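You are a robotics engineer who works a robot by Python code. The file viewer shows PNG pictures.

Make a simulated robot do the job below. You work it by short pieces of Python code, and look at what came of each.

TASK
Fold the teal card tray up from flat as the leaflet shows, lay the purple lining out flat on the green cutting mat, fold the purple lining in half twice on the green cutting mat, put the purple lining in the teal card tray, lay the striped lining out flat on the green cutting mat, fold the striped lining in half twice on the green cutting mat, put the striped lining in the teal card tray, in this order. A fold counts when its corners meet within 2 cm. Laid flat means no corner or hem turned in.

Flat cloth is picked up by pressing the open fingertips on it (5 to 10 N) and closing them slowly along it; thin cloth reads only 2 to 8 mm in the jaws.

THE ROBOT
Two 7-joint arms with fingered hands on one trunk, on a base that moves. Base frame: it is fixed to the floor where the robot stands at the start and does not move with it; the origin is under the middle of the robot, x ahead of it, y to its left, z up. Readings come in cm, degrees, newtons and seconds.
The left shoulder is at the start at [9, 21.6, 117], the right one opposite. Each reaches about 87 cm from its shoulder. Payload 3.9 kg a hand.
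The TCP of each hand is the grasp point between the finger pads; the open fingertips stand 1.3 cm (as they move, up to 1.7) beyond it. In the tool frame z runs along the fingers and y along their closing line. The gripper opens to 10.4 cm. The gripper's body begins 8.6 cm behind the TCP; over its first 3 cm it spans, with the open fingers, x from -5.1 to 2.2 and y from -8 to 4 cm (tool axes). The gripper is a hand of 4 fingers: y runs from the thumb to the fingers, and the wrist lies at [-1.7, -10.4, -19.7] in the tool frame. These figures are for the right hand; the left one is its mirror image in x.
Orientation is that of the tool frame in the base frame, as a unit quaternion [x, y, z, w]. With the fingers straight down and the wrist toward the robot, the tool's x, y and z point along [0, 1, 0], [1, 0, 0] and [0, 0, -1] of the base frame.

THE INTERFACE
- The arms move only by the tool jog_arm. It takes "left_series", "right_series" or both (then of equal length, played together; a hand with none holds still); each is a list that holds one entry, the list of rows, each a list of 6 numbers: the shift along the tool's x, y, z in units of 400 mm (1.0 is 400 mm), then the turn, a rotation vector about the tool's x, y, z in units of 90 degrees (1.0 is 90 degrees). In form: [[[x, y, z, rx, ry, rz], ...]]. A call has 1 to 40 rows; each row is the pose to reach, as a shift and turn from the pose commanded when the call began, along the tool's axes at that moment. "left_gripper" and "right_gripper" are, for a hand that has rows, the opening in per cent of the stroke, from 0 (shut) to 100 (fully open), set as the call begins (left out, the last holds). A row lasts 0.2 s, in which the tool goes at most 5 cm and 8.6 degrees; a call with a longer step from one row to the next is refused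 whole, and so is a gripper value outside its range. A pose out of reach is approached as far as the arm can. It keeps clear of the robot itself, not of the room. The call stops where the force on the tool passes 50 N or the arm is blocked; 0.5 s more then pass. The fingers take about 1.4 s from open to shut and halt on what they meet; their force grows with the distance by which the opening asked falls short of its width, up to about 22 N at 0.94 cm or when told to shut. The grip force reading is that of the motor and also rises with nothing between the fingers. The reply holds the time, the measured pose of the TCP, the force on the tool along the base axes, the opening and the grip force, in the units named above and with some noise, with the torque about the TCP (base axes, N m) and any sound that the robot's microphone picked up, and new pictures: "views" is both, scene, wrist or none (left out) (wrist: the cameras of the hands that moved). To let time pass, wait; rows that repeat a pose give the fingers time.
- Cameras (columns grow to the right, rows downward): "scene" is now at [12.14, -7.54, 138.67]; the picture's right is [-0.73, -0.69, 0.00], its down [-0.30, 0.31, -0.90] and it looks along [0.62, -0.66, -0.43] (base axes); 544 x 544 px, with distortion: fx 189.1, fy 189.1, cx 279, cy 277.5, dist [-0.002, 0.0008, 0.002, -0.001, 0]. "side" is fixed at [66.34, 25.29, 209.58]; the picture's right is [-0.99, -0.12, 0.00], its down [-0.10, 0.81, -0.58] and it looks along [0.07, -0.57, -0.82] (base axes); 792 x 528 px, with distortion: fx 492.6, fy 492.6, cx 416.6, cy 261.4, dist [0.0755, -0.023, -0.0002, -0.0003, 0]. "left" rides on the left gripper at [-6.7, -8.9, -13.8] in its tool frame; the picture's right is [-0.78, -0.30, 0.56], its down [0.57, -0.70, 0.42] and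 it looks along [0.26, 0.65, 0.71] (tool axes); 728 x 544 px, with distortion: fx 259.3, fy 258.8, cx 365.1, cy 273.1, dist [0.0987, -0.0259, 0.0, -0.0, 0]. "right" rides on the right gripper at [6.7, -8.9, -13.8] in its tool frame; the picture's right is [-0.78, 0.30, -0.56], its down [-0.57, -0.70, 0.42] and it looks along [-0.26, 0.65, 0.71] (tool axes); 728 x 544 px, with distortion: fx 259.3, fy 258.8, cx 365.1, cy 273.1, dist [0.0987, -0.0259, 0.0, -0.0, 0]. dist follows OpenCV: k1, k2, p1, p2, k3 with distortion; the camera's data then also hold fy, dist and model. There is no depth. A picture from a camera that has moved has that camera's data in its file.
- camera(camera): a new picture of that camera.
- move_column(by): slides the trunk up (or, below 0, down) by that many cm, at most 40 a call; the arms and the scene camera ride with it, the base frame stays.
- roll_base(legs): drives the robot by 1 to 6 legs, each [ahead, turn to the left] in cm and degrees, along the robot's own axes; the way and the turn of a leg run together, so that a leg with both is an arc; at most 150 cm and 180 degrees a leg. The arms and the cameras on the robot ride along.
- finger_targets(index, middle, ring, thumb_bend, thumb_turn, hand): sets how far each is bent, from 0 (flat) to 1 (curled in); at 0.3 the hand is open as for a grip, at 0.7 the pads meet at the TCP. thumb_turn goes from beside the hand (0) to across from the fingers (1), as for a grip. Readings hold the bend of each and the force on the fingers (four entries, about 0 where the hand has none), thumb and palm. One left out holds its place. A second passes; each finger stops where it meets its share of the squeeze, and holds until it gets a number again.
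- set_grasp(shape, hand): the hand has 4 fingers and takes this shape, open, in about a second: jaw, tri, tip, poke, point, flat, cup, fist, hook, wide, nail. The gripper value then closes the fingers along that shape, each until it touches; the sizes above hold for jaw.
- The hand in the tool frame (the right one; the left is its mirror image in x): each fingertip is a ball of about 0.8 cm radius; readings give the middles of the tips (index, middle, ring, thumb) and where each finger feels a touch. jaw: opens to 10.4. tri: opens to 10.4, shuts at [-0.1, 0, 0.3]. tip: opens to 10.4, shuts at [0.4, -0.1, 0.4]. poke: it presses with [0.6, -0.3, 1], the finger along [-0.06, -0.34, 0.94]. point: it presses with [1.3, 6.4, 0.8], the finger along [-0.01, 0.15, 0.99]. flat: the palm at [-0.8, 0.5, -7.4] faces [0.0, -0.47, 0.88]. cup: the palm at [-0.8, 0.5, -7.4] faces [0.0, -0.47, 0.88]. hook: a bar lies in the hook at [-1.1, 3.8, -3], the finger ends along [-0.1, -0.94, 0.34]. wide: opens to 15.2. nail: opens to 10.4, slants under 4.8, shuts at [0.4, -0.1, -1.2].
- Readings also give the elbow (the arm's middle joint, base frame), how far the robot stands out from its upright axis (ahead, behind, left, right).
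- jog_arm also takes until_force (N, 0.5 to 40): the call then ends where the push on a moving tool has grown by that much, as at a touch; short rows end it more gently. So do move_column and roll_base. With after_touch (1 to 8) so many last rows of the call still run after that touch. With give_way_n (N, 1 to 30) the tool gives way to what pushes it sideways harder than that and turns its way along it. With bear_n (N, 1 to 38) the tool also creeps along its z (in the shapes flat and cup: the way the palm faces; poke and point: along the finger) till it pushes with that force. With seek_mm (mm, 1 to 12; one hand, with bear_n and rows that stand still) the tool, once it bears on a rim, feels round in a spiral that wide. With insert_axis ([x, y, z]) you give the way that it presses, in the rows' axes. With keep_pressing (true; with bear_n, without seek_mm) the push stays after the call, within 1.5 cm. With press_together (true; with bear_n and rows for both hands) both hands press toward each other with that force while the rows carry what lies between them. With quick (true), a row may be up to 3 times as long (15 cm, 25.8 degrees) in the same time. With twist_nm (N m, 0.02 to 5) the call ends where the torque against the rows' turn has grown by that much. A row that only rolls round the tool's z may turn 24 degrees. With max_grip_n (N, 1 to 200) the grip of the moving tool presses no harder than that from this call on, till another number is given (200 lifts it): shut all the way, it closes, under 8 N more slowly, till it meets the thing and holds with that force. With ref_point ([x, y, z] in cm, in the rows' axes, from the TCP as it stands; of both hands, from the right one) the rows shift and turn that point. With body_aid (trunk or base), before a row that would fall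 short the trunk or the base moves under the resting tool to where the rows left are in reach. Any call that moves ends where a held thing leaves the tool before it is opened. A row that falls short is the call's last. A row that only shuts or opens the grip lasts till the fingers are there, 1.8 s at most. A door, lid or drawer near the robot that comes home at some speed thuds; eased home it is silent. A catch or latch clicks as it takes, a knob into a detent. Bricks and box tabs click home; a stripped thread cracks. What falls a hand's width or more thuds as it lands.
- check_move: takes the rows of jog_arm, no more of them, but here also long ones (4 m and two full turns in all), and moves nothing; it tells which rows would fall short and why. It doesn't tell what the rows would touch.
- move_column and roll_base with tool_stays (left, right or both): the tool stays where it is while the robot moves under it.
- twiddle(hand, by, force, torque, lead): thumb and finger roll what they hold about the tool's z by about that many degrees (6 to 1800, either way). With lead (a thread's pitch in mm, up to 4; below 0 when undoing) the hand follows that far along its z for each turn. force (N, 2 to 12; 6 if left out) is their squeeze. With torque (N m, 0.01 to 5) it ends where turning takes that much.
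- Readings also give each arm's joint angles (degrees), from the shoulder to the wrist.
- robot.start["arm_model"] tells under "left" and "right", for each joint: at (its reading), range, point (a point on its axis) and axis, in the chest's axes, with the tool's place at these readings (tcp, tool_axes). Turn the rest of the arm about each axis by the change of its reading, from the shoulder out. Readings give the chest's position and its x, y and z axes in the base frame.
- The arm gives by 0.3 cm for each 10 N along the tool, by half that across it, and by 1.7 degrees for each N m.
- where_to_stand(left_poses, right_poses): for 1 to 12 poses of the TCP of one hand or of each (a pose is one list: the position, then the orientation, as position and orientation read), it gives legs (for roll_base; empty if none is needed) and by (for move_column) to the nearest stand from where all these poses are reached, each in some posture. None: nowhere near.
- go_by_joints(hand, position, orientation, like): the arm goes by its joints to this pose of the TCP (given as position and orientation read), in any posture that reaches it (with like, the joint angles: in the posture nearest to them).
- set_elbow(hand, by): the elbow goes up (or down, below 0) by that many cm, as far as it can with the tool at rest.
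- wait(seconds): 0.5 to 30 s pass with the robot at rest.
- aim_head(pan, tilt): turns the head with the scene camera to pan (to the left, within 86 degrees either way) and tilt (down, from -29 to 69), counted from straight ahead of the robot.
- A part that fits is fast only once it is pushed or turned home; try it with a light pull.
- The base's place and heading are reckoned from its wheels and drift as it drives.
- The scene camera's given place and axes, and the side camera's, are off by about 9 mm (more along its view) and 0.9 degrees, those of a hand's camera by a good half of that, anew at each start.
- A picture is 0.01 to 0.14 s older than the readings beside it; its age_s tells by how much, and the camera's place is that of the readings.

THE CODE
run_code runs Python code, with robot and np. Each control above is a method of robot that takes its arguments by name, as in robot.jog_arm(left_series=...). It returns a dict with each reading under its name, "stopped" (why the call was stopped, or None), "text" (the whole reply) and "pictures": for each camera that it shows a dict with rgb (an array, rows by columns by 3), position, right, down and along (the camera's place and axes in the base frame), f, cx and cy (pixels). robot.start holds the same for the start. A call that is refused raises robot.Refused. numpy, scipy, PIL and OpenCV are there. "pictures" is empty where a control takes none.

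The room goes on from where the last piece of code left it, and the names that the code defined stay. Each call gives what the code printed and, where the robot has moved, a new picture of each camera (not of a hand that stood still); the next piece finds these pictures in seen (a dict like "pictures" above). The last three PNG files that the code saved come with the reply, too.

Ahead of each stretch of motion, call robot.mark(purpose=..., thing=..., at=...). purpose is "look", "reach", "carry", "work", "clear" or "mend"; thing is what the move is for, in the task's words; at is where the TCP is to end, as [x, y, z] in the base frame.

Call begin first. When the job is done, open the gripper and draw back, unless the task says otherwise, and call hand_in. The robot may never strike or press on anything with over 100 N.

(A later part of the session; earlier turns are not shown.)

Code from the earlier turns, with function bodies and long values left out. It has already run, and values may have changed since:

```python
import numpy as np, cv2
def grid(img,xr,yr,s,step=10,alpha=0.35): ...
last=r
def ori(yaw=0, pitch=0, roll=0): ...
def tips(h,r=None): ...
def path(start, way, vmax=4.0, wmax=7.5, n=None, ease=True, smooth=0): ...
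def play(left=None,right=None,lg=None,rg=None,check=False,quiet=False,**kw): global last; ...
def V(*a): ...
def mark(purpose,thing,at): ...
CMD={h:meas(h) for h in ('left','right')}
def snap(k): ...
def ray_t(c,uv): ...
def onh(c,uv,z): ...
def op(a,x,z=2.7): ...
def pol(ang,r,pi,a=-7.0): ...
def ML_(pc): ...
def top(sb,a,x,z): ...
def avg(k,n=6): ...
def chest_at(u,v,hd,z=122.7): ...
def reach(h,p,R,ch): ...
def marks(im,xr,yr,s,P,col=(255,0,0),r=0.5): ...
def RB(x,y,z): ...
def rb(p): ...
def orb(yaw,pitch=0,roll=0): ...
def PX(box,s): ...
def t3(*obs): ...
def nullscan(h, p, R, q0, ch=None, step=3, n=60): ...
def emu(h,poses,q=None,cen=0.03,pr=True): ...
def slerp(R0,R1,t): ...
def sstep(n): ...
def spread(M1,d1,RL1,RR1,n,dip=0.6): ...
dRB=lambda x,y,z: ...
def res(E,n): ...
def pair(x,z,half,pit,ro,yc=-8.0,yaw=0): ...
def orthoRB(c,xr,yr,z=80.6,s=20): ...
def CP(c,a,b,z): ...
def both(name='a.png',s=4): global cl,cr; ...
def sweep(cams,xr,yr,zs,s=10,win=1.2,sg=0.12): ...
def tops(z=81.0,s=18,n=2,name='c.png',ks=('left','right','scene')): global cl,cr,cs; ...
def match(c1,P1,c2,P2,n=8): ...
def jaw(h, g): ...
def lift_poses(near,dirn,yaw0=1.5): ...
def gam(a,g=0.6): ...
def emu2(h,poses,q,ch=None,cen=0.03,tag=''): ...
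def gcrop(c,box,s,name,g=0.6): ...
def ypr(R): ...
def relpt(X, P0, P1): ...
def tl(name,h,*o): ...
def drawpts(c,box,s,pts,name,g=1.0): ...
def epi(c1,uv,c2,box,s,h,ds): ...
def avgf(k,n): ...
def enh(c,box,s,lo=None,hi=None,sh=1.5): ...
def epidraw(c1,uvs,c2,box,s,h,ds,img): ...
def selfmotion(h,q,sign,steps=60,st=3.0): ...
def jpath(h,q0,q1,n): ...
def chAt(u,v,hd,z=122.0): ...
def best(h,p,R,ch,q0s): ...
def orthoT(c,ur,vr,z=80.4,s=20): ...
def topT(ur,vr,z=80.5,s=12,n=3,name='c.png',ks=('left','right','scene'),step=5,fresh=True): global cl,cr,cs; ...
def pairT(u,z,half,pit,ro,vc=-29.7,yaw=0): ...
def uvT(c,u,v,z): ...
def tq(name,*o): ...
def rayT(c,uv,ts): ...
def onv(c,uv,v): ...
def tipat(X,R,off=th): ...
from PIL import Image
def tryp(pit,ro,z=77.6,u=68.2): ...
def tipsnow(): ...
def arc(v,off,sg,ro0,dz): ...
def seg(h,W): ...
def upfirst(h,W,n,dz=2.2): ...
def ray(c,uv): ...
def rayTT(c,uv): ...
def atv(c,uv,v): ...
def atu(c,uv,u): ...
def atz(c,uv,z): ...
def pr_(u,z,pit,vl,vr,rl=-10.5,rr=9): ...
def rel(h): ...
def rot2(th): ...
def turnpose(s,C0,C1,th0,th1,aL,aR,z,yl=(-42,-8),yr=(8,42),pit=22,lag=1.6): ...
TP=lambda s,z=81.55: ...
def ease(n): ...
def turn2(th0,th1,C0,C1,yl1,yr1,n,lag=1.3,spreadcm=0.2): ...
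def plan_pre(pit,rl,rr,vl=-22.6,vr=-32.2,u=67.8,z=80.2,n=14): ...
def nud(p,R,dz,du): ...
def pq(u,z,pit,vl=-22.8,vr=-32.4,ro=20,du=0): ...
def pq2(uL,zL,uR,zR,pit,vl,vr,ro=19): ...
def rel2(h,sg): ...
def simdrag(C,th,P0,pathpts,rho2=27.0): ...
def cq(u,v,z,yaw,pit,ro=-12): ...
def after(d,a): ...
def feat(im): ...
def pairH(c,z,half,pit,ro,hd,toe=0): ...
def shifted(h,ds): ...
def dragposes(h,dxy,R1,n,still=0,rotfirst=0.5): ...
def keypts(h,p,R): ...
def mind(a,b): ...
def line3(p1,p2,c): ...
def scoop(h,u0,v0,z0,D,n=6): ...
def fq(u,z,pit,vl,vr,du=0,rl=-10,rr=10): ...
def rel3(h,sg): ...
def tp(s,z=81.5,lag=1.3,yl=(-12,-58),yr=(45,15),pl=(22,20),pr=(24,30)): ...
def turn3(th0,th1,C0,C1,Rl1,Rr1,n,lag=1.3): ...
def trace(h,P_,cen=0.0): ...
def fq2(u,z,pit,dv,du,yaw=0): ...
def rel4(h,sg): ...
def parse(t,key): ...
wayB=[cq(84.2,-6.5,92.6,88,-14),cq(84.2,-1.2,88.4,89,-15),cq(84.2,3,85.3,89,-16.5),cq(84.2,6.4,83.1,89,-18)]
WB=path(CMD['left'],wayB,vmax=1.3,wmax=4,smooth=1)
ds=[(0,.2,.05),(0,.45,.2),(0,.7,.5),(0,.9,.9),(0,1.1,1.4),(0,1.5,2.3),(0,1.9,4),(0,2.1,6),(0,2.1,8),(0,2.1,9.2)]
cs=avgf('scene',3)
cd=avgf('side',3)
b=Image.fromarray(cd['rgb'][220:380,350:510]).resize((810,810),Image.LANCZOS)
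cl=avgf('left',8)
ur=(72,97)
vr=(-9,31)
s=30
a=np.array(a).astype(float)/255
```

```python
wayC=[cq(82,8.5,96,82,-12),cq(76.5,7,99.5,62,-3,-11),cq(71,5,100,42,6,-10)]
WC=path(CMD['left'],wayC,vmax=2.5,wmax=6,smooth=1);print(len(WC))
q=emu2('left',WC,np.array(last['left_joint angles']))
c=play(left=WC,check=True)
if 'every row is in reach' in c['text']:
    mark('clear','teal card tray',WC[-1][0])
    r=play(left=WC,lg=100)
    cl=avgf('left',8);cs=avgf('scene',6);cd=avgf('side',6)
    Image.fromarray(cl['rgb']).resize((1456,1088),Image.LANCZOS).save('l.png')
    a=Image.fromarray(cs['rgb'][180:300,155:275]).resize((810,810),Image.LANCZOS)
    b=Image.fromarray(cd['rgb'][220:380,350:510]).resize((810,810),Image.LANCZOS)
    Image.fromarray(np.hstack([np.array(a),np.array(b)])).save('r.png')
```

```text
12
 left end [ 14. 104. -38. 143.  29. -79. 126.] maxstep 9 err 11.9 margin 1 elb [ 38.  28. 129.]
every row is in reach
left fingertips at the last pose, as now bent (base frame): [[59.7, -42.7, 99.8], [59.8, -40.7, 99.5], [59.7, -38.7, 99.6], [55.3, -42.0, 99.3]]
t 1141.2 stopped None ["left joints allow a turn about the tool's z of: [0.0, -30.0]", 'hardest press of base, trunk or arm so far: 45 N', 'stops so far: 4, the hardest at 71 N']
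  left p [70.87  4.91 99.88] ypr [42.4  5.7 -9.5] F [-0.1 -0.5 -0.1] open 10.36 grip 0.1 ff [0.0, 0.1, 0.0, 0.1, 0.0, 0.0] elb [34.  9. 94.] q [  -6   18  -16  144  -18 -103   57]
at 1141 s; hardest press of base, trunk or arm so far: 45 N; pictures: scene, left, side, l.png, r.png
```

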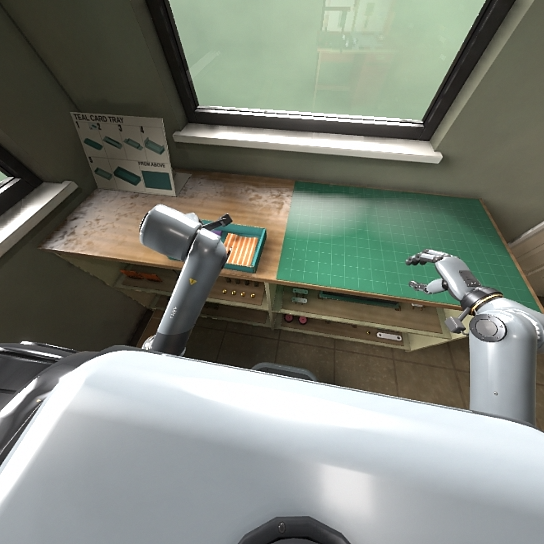

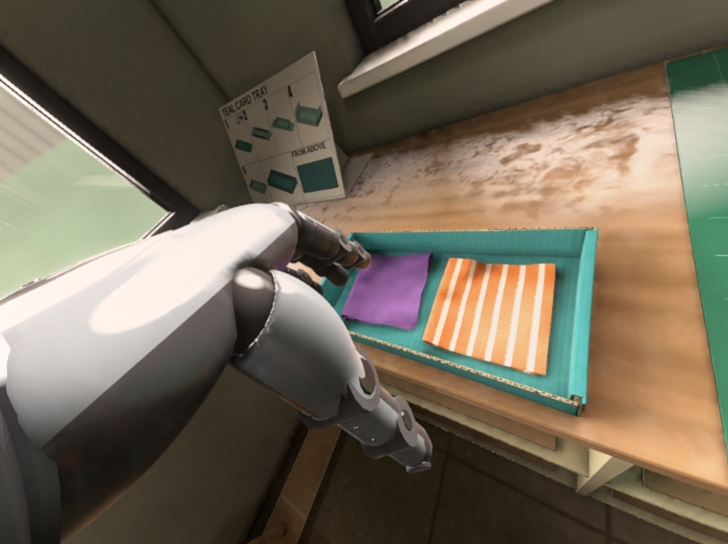

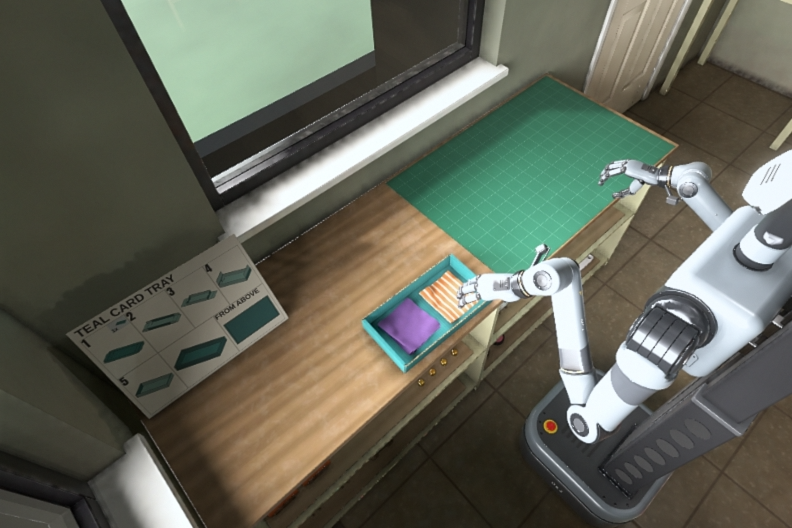

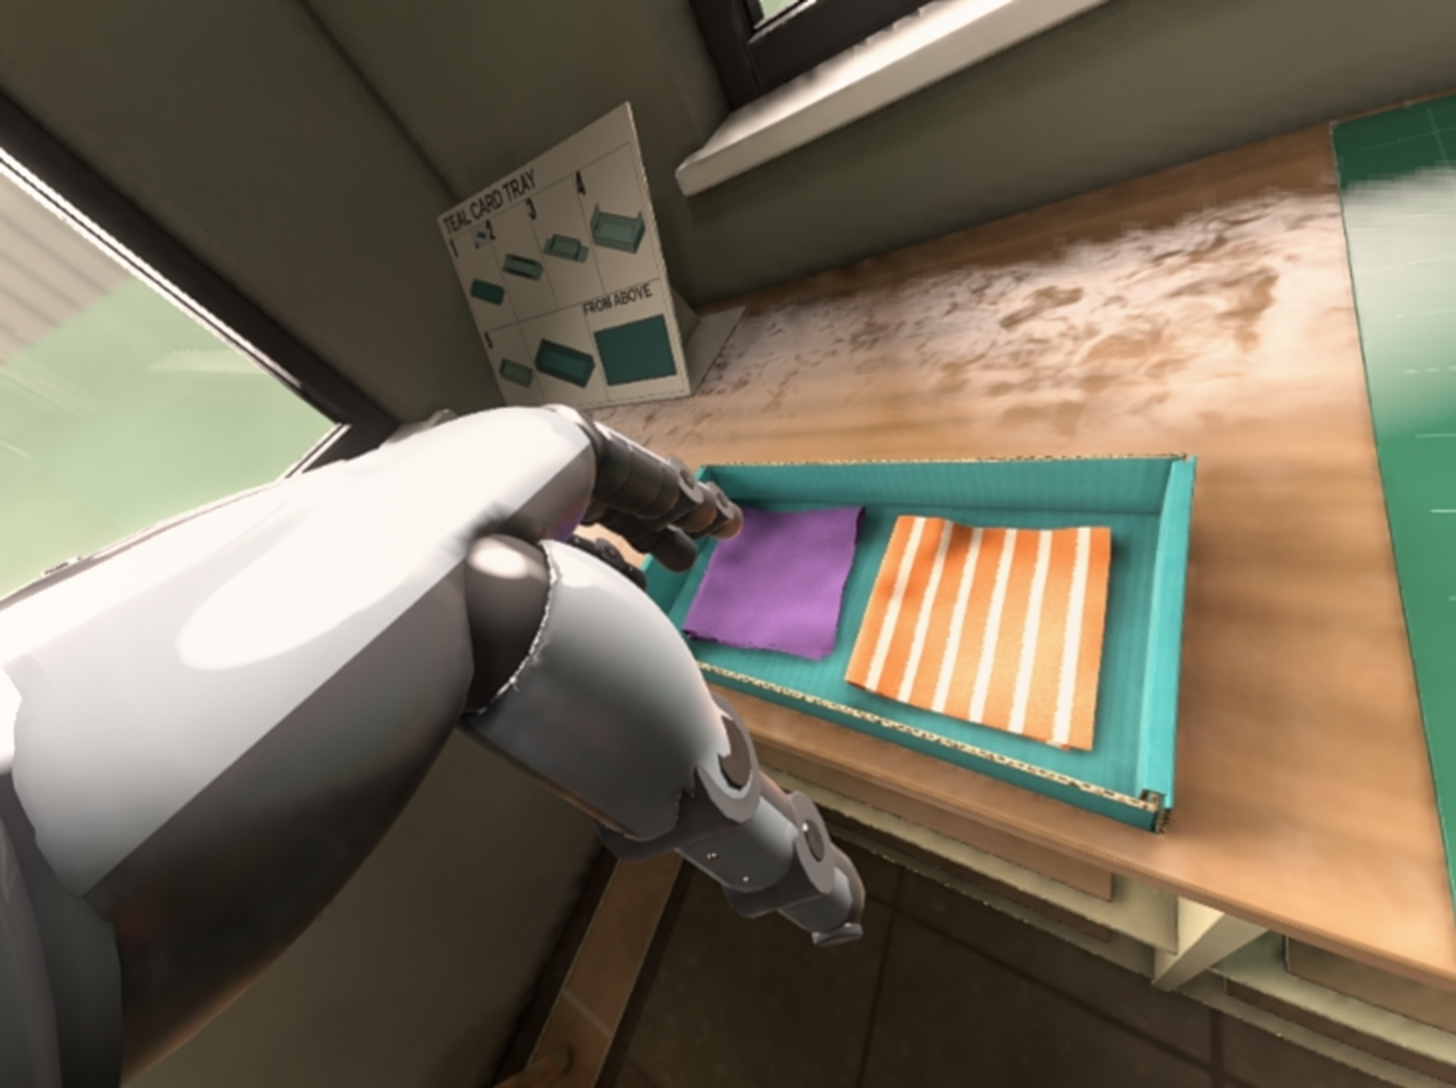

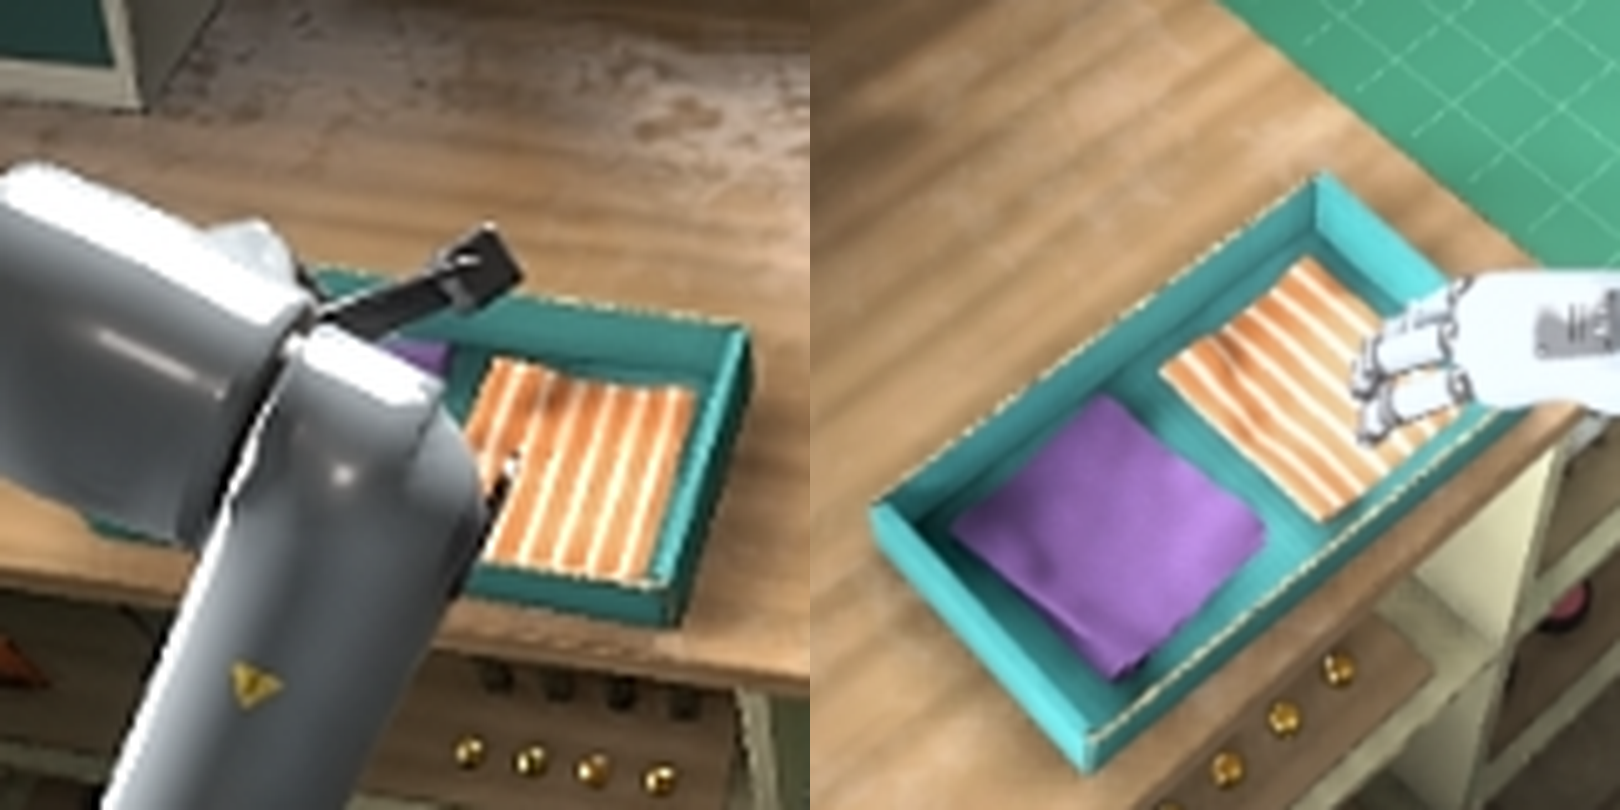

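```python
cl=avgf('left',12)
ur=(73,96);vr=(-8,28);s=40
Image.fromarray(grid(orthoT(cl,ur,vr,80.8,s),ur,vr,s,5,0.15)).save('c.png')
a=Image.fromarray(cl['rgb'][300:400,330:570]).resize((1680,700),Image.LANCZOS)
Image.fromarray(np.array(a)).save('l.png')
cd=avgf('side',6)
Image.fromarray(np.hstack([robot.start['pictures']['side']['rgb'],cd['rgb']])).save('r.png')
```

```text
at 1141 s; hardest press of base, trunk or arm so far: 45 N; pictures: c.png, l.png, r.png
```

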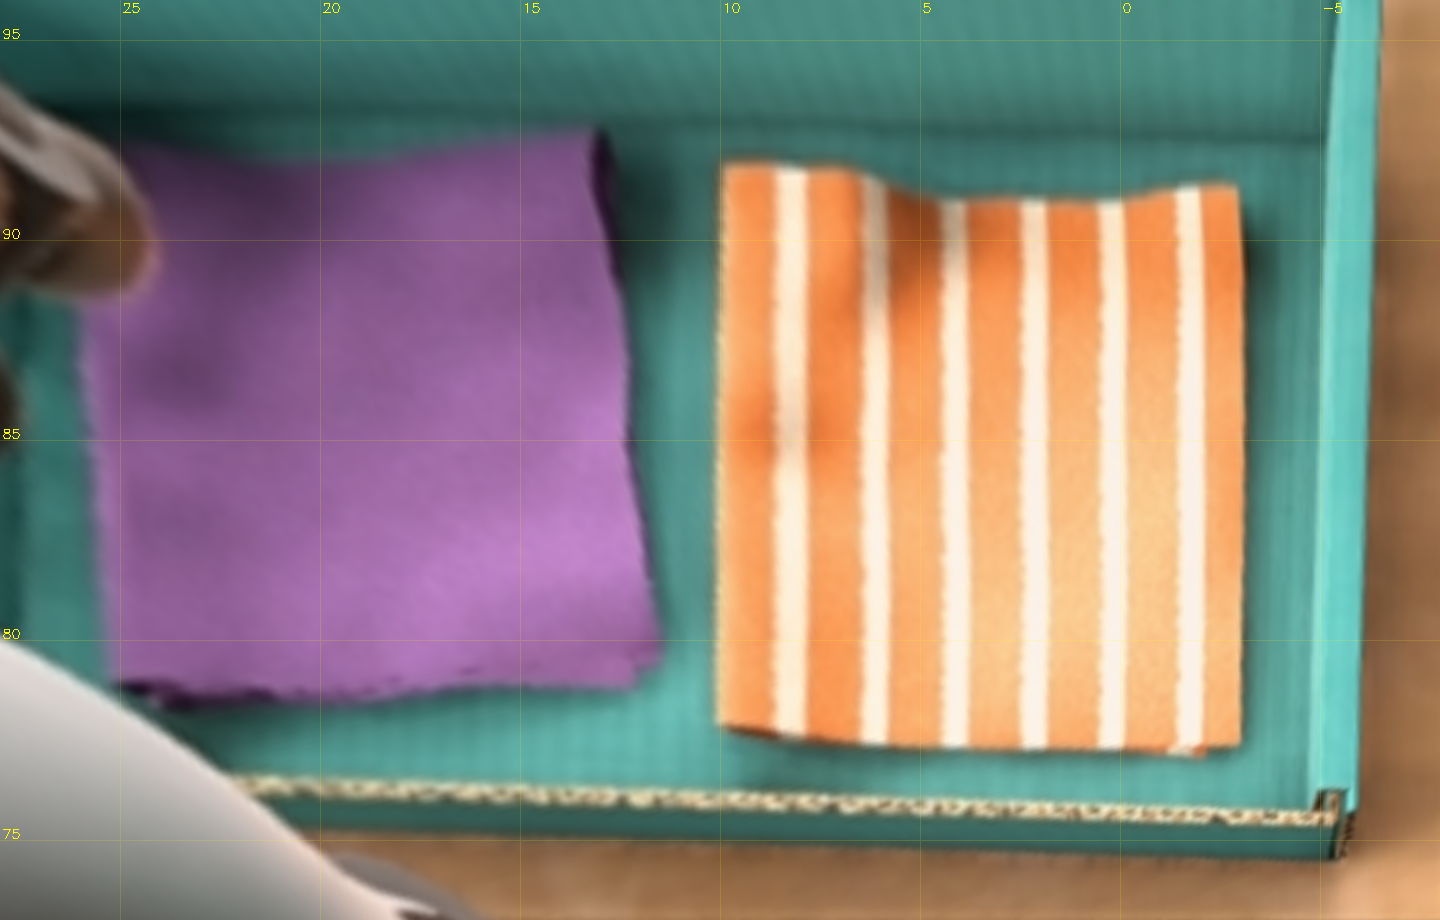

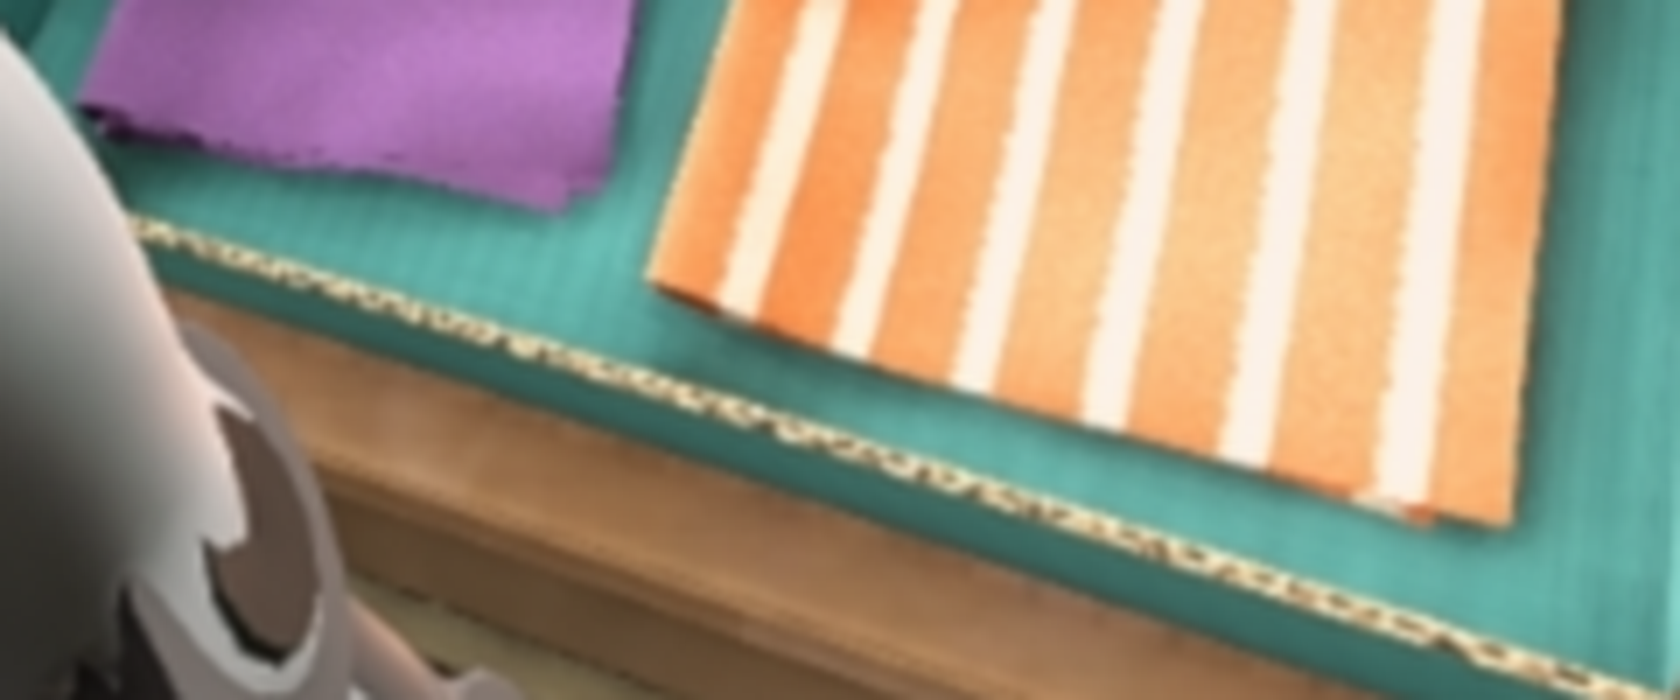

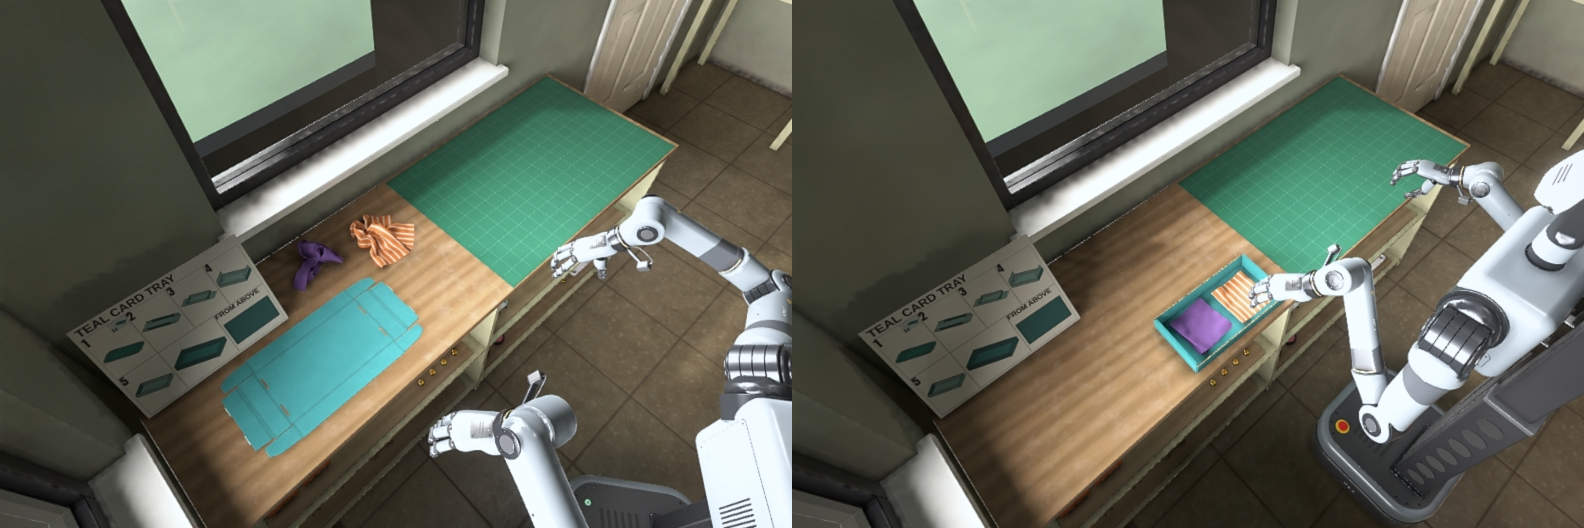

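```python
c0=dict(cd);c0['rgb']=robot.start['pictures']['side']['rgb']
ur=(66,126);vr=(-20,80);s=10
Image.fromarray(np.vstack([grid(orthoT(c0,ur,vr,80.2,s),ur,vr,s,10,0.25),grid(orthoT(cd,ur,vr,80.2,s),ur,vr,s,10,0.25)])).save('c.png')
```

```text
at 1141 s; hardest press of base, trunk or arm so far: 45 N; pictures: c.png
```

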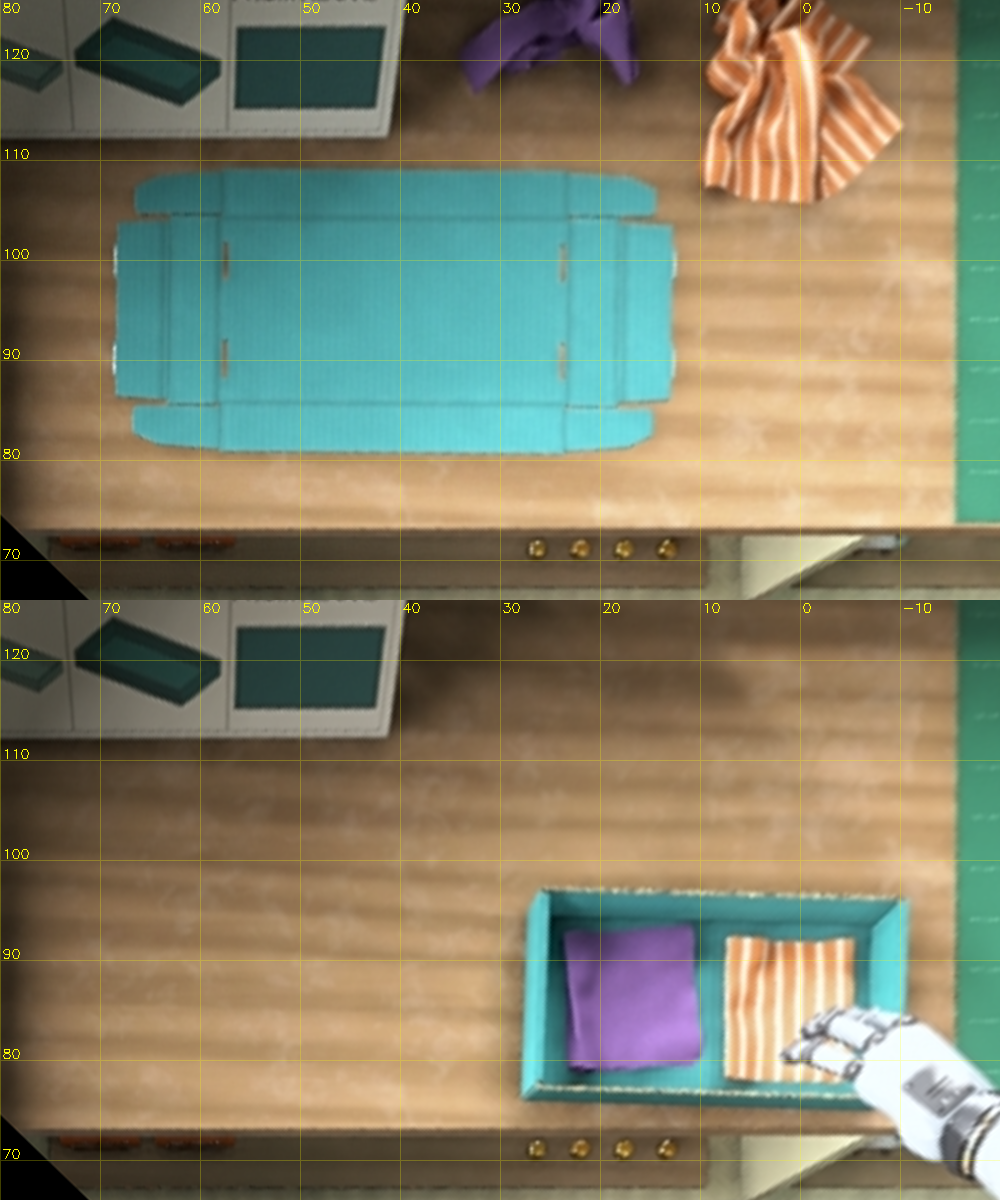

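```python
for uv in [(575,401.5),(500,378.5),(425,355.5),(350,332.5)]: print(atz(cl,uv,84.8))
a=Image.fromarray(cl['rgb'][320:430,330:600]).resize((1620,660),Image.LANCZOS);a.save('l.png')
Rw=ori(-1.5,2,-3)
G=V(75.0,3.0,83.9); Dt=V(9.5,30.3,0)
wayD=[(V(73.5,3.8,95),ori(18,4,-6)),(G+V(0,0,5.5),Rw)]
WD=path(CMD['left'],wayD,vmax=2.5,wmax=6,smooth=1);print(len(WD))
WE=path(WD[-1],[(G,Rw)],n=5)
WF=path((G,Rw),[(G+Dt,ori(-0.5,2,-3))],vmax=2.2)
q=emu2('left',WD,np.array(last['left_joint angles']));q=emu2('left',WE,q);q=emu2('left',WF,q)
c=play(left=WD+WE+WF,check=True)
```

```text
[74.57 -5.06 84.8 ]
[74.65  0.09 84.8 ]
[74.8   7.41 84.8 ]
[75.13 18.47 84.8 ]
10
 left end [-10.  26. -11. 131.  14. -76.  23.] maxstep 4 err 0.32 margin 1 elb [32. 12. 96.]
 left end [-13.  26. -14. 125.  11. -67.  23.] maxstep 3 err 0.0 margin 13 elb [30. 12. 96.]
 left end [  8.  49.   5.  77.  59. -55. -13.] maxstep 5 err 0.0 margin 20 elb [ 41.  22. 104.]
every row is in reach
left fingertips at the last pose, as now bent (base frame): [[89.7, -33.5, 83.7], [91.3, -31.8, 83.5], [92.9, -29.9, 83.8], [81.5, -24.8, 83.5]]
at 1141 s; hardest press of base, trunk or arm so far: 45 N; pictures: scene, side, l.png
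```

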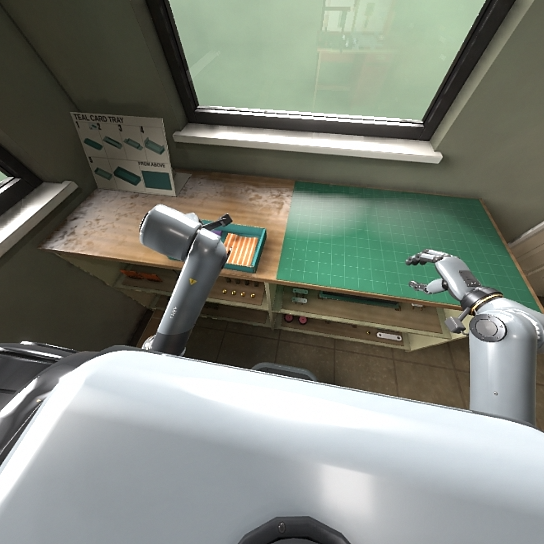

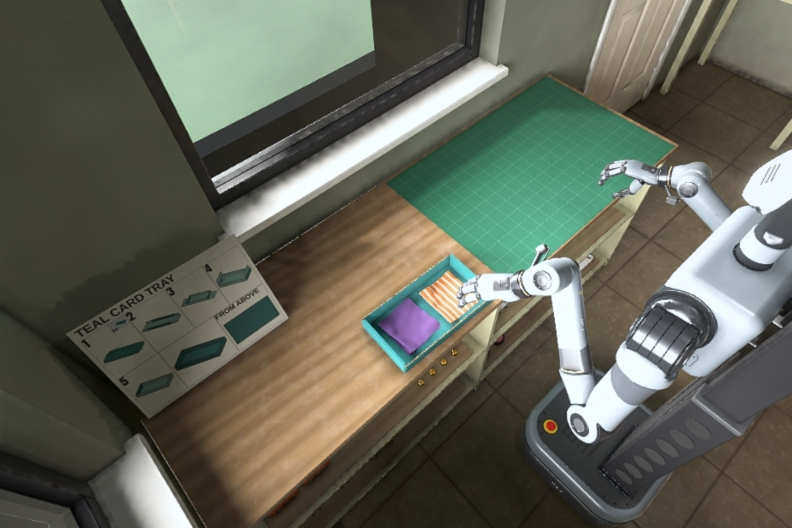

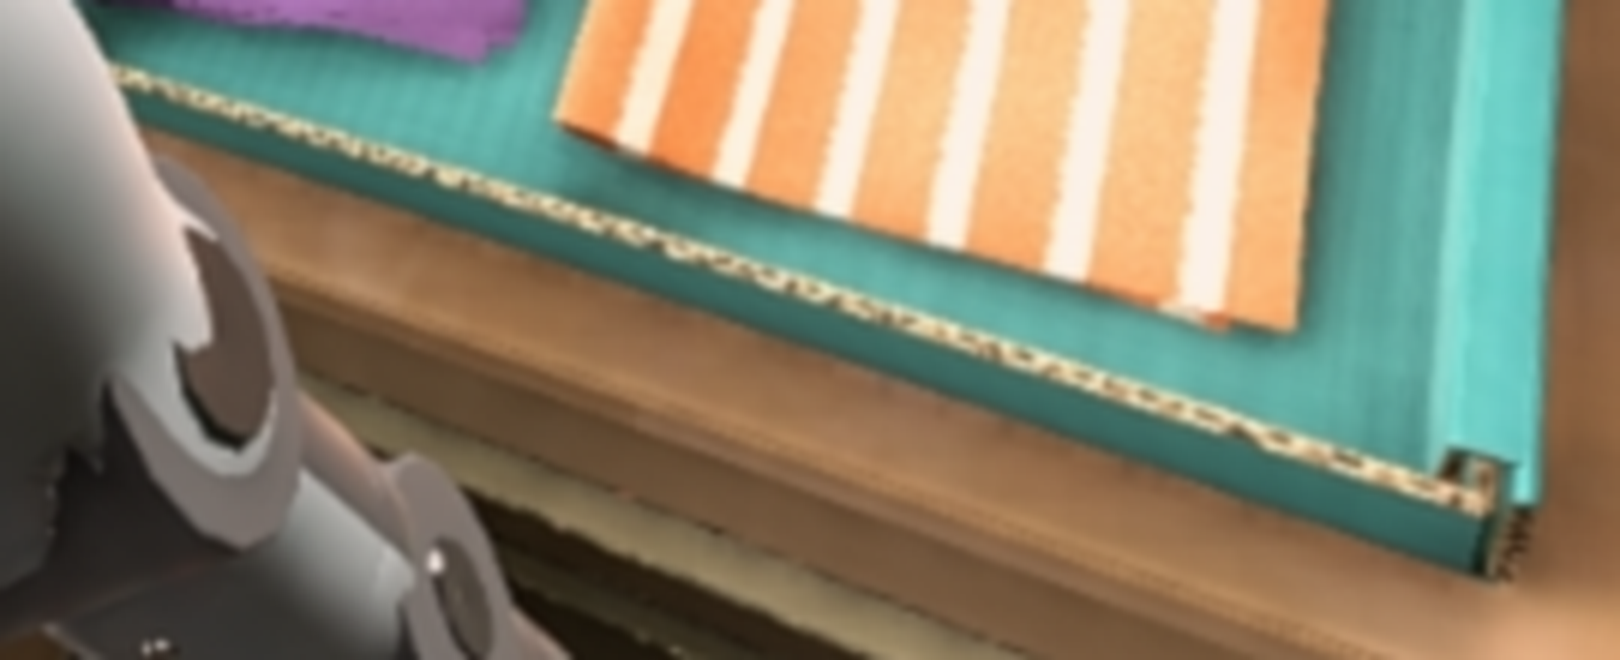

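```python
G=V(74.9,3.0,83.9)
wayD=[(V(73.5,3.8,95),ori(18,4,-6)),(G+V(0,0,4.0),Rw)]
WD=path(CMD['left'],wayD,vmax=2.5,wmax=6,smooth=1)
mark('reach','teal card tray',G)
r=play(left=WD,lg=25)
print(tips('left'))
cl=avgf('left',4)
ur=(68,96);vr=(-10,28);s=30
Image.fromarray(grid(orthoT(cl,ur,vr,84.8,s),ur,vr,s,5,0.2)).save('c.png')
```

```text
t 1143.5 stopped None ["left joints allow a turn about the tool's z of: [230.0, -90.0]", 'hardest press of base, trunk or arm so far: 45 N', 'stops so far: 4, the hardest at 71 N']
  left p [74.9   3.07 87.73] ypr [-1.3  1.7 -2.8] F [ 0.3 -0.  -0.5] open 2.54 grip 0.1 ff [0.0, 0.0, 0.0, 0.0, 0.0, 0.0] elb [31. 13. 97.] q [-11  28 -12 130  13 -73  25]
[[76.98  2.07 87.46]
 [77.1   4.16 87.4 ]
 [77.09  6.1  87.61]
 [72.69  3.13 87.41]]
at 1143 s; hardest press of base, trunk or arm so far: 45 N; pictures: scene, left, side, c.png
```

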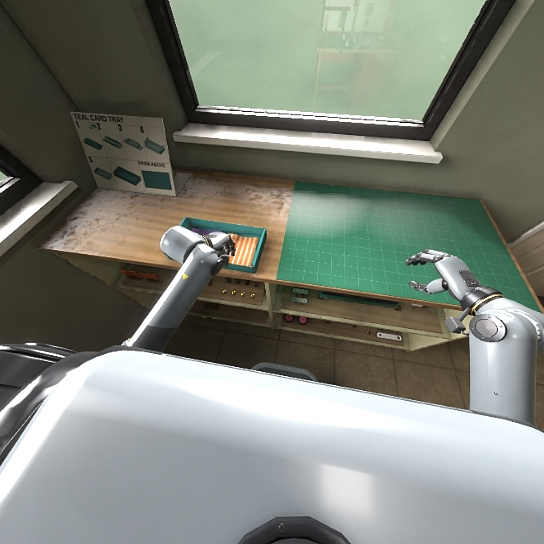

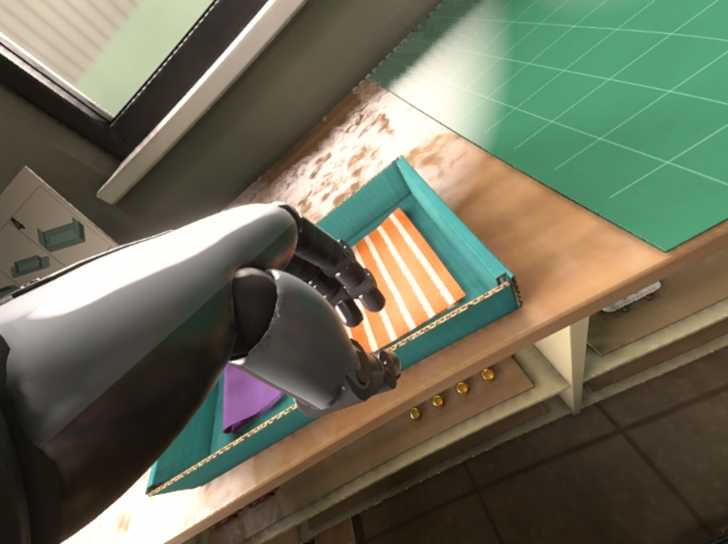

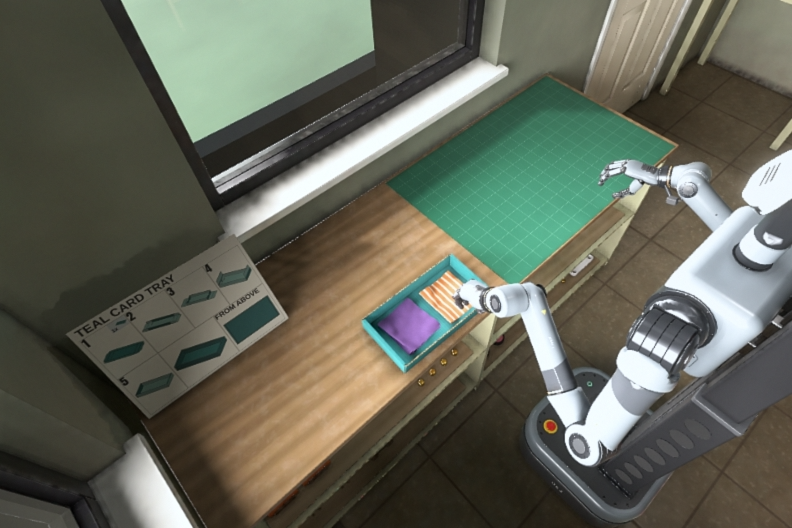

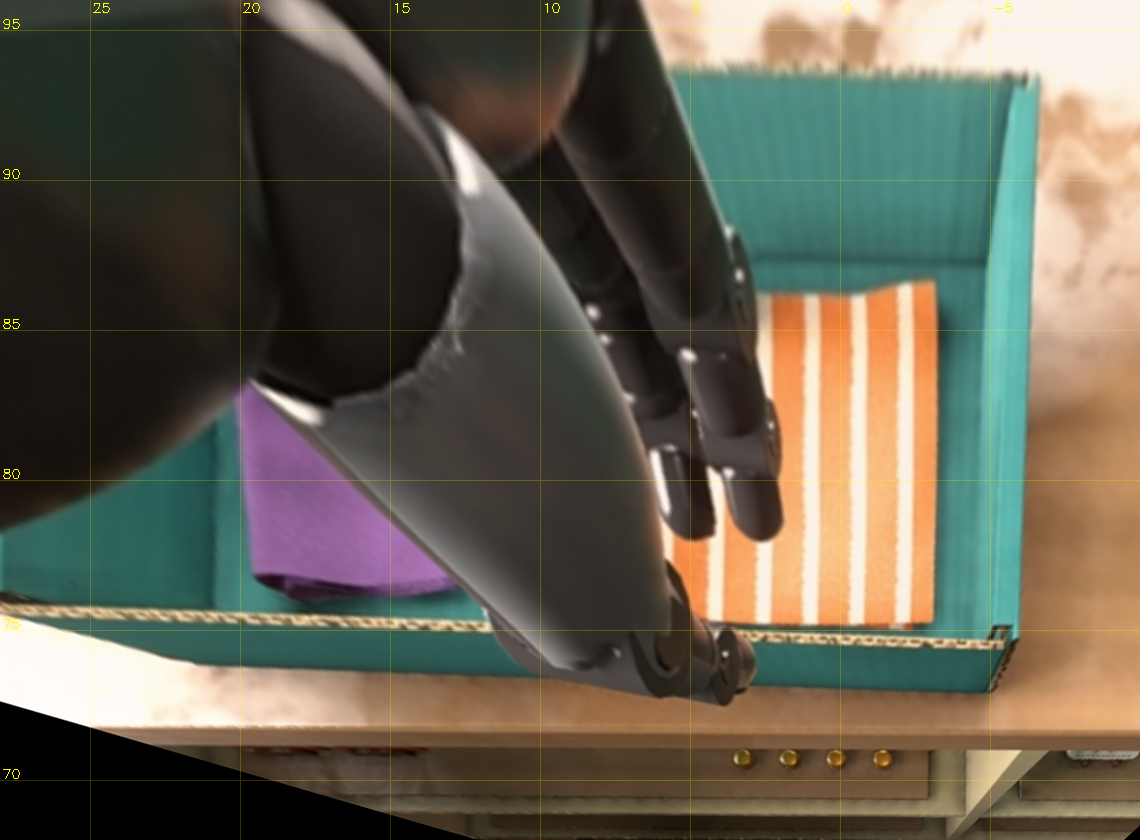

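```python
G=V(74.95,3.0,83.9)
r=play(left=path(CMD['left'],[(G,Rw)],n=5),until_force=6)
if not r['stopped']:
    r=play(left=[(G,Rw)]*2,lg=0,max_grip_n=8)
print(tips('left'))
cl=avgf('left',4)
Image.fromarray(cl['rgb']).resize((1456,1088),Image.LANCZOS).save('l.png')
```

```text
t 1145.4 stopped None ["left joints allow a turn about the tool's z of: [230.0, -90.0]", 'hardest press of base, trunk or arm so far: 45 N', 'stops so far: 4, the hardest at 71 N']
  left p [74.91  3.06 83.63] ypr [-1.2  1.7 -2.9] F [ 0.4 -0.5  0.2] open 2.55 grip 0.0 ff [0.1, 0.0, 0.0, 0.1, 0.0, 0.0] elb [30. 13. 97.] q [-13  27 -14 125  11 -66  24]
t 1147.1 stopped None ["left joints allow a turn about the tool's z of: [230.0, -90.0]", 'hardest press of base, trunk or arm so far: 45 N', 'stops so far: 4, the hardest at 71 N']
  left p [74.91  3.06 83.62] ypr [-1.2  1.8 -2.8] F [ 0.2  0.1 -0.2] open 0.18 grip 7.7 ff [2.8, 0.8, 3.1, 0.0, 6.6, 0.0] elb [30. 13. 97.] q [-13  27 -14 125  11 -66  24]
[[75.5   2.27 83.32]
 [75.66  4.12 83.33]
 [75.5   6.02 83.42]
 [73.87  2.97 83.33]]
at 1147 s; hardest press of base, trunk or arm so far: 45 N; pictures: scene, left, side, l.png
```

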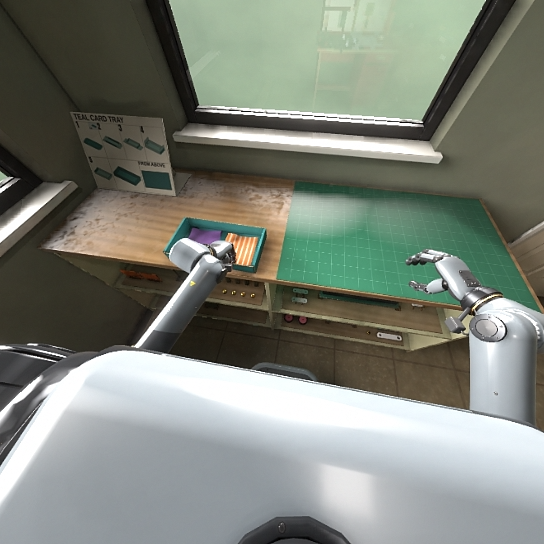

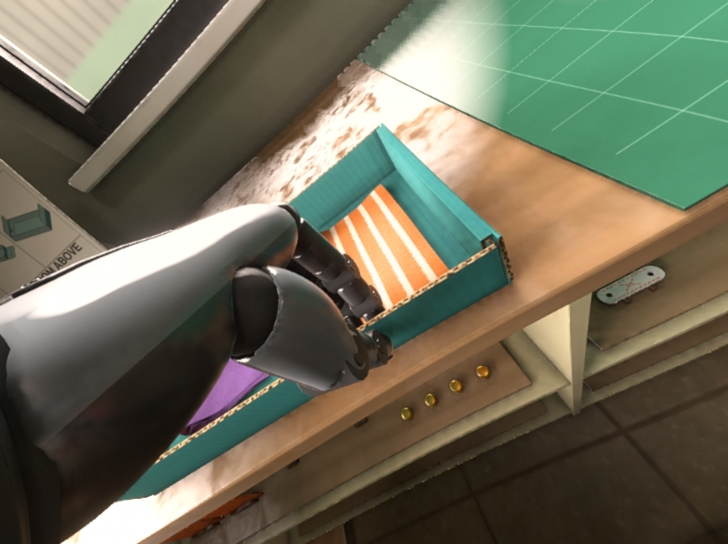

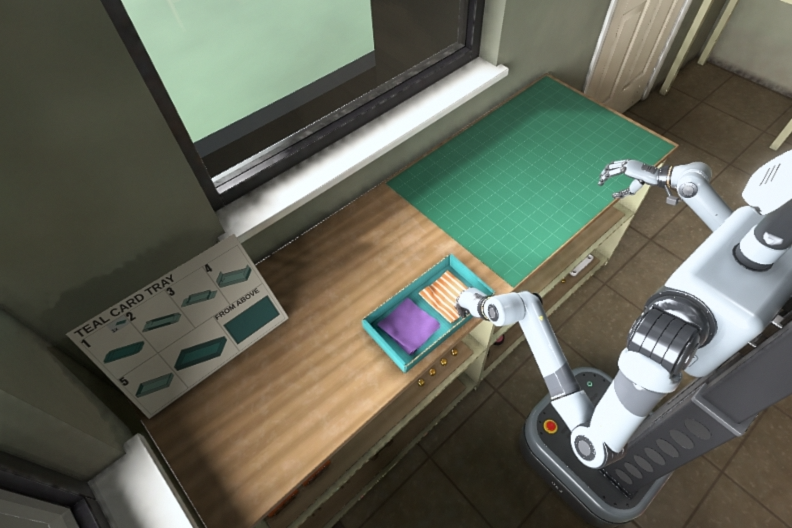

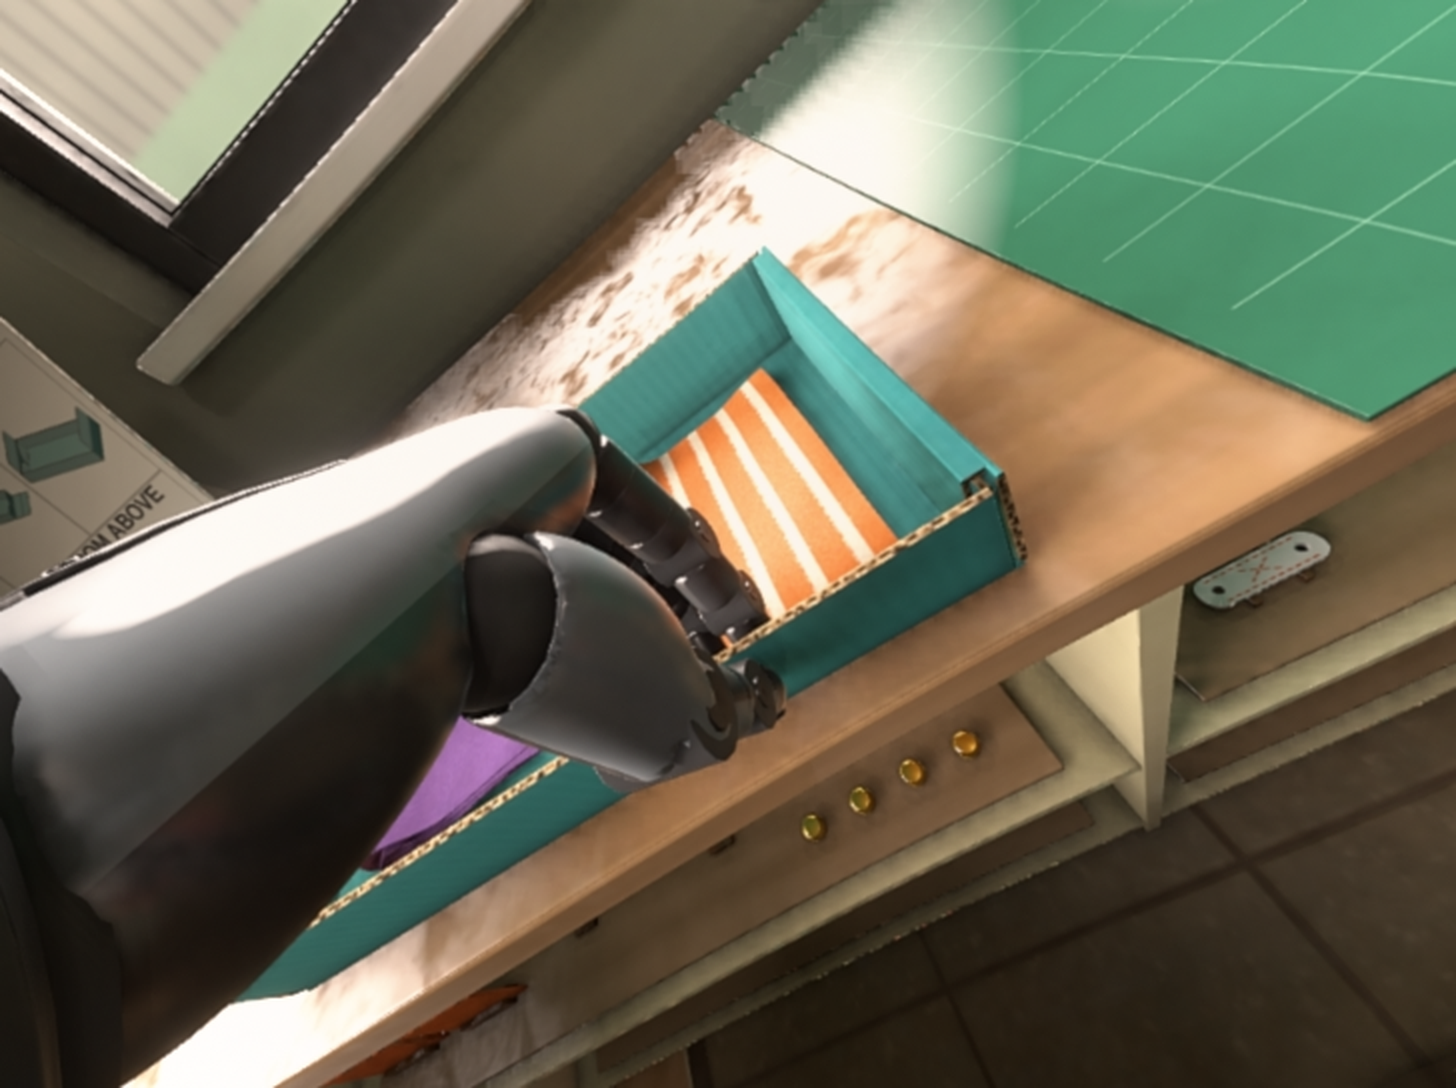

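```python
p,R=CMD['left']
E=p+V(9.5,30.3,0.25)
WF=[(p+V(9.5*s,30.3*s,0.25*min(1,4*s)),slerp(R,ori(-1.0,2,-3),s)) for s in ease(24)]
mark('carry','teal card tray',E)
r=play(left=WF)
cl=avgf('left',4);cd=avgf('side',4)
ur=(66,126);vr=(-20,80);s=10
Image.fromarray(np.vstack([grid(orthoT(c0,ur,vr,80.2,s),ur,vr,s,10,0.25),grid(orthoT(cd,ur,vr,80.2,s),ur,vr,s,10,0.25)])).save('c.png')
```

```text
t 1152.4 stopped None ["left joints allow a turn about the tool's z of: [50.0, -140.0]", 'hardest press of base, trunk or arm so far: 45 N', 'stops so far: 4, the hardest at 71 N']
  left p [84.16 33.46 83.94] ypr [-0.9  1.7 -2.8] F [ 0.4  0.3 -0.1] open 0.06 grip 8.0 ff [3.6, 1.1, 1.3, 0.0, 6.1, 0.0] elb [ 41.  21. 104.] q [  8  48   6  78  58 -57 -14]
at 1152 s; hardest press of base, trunk or arm so far: 45 N; pictures: scene, left, side, c.png
```

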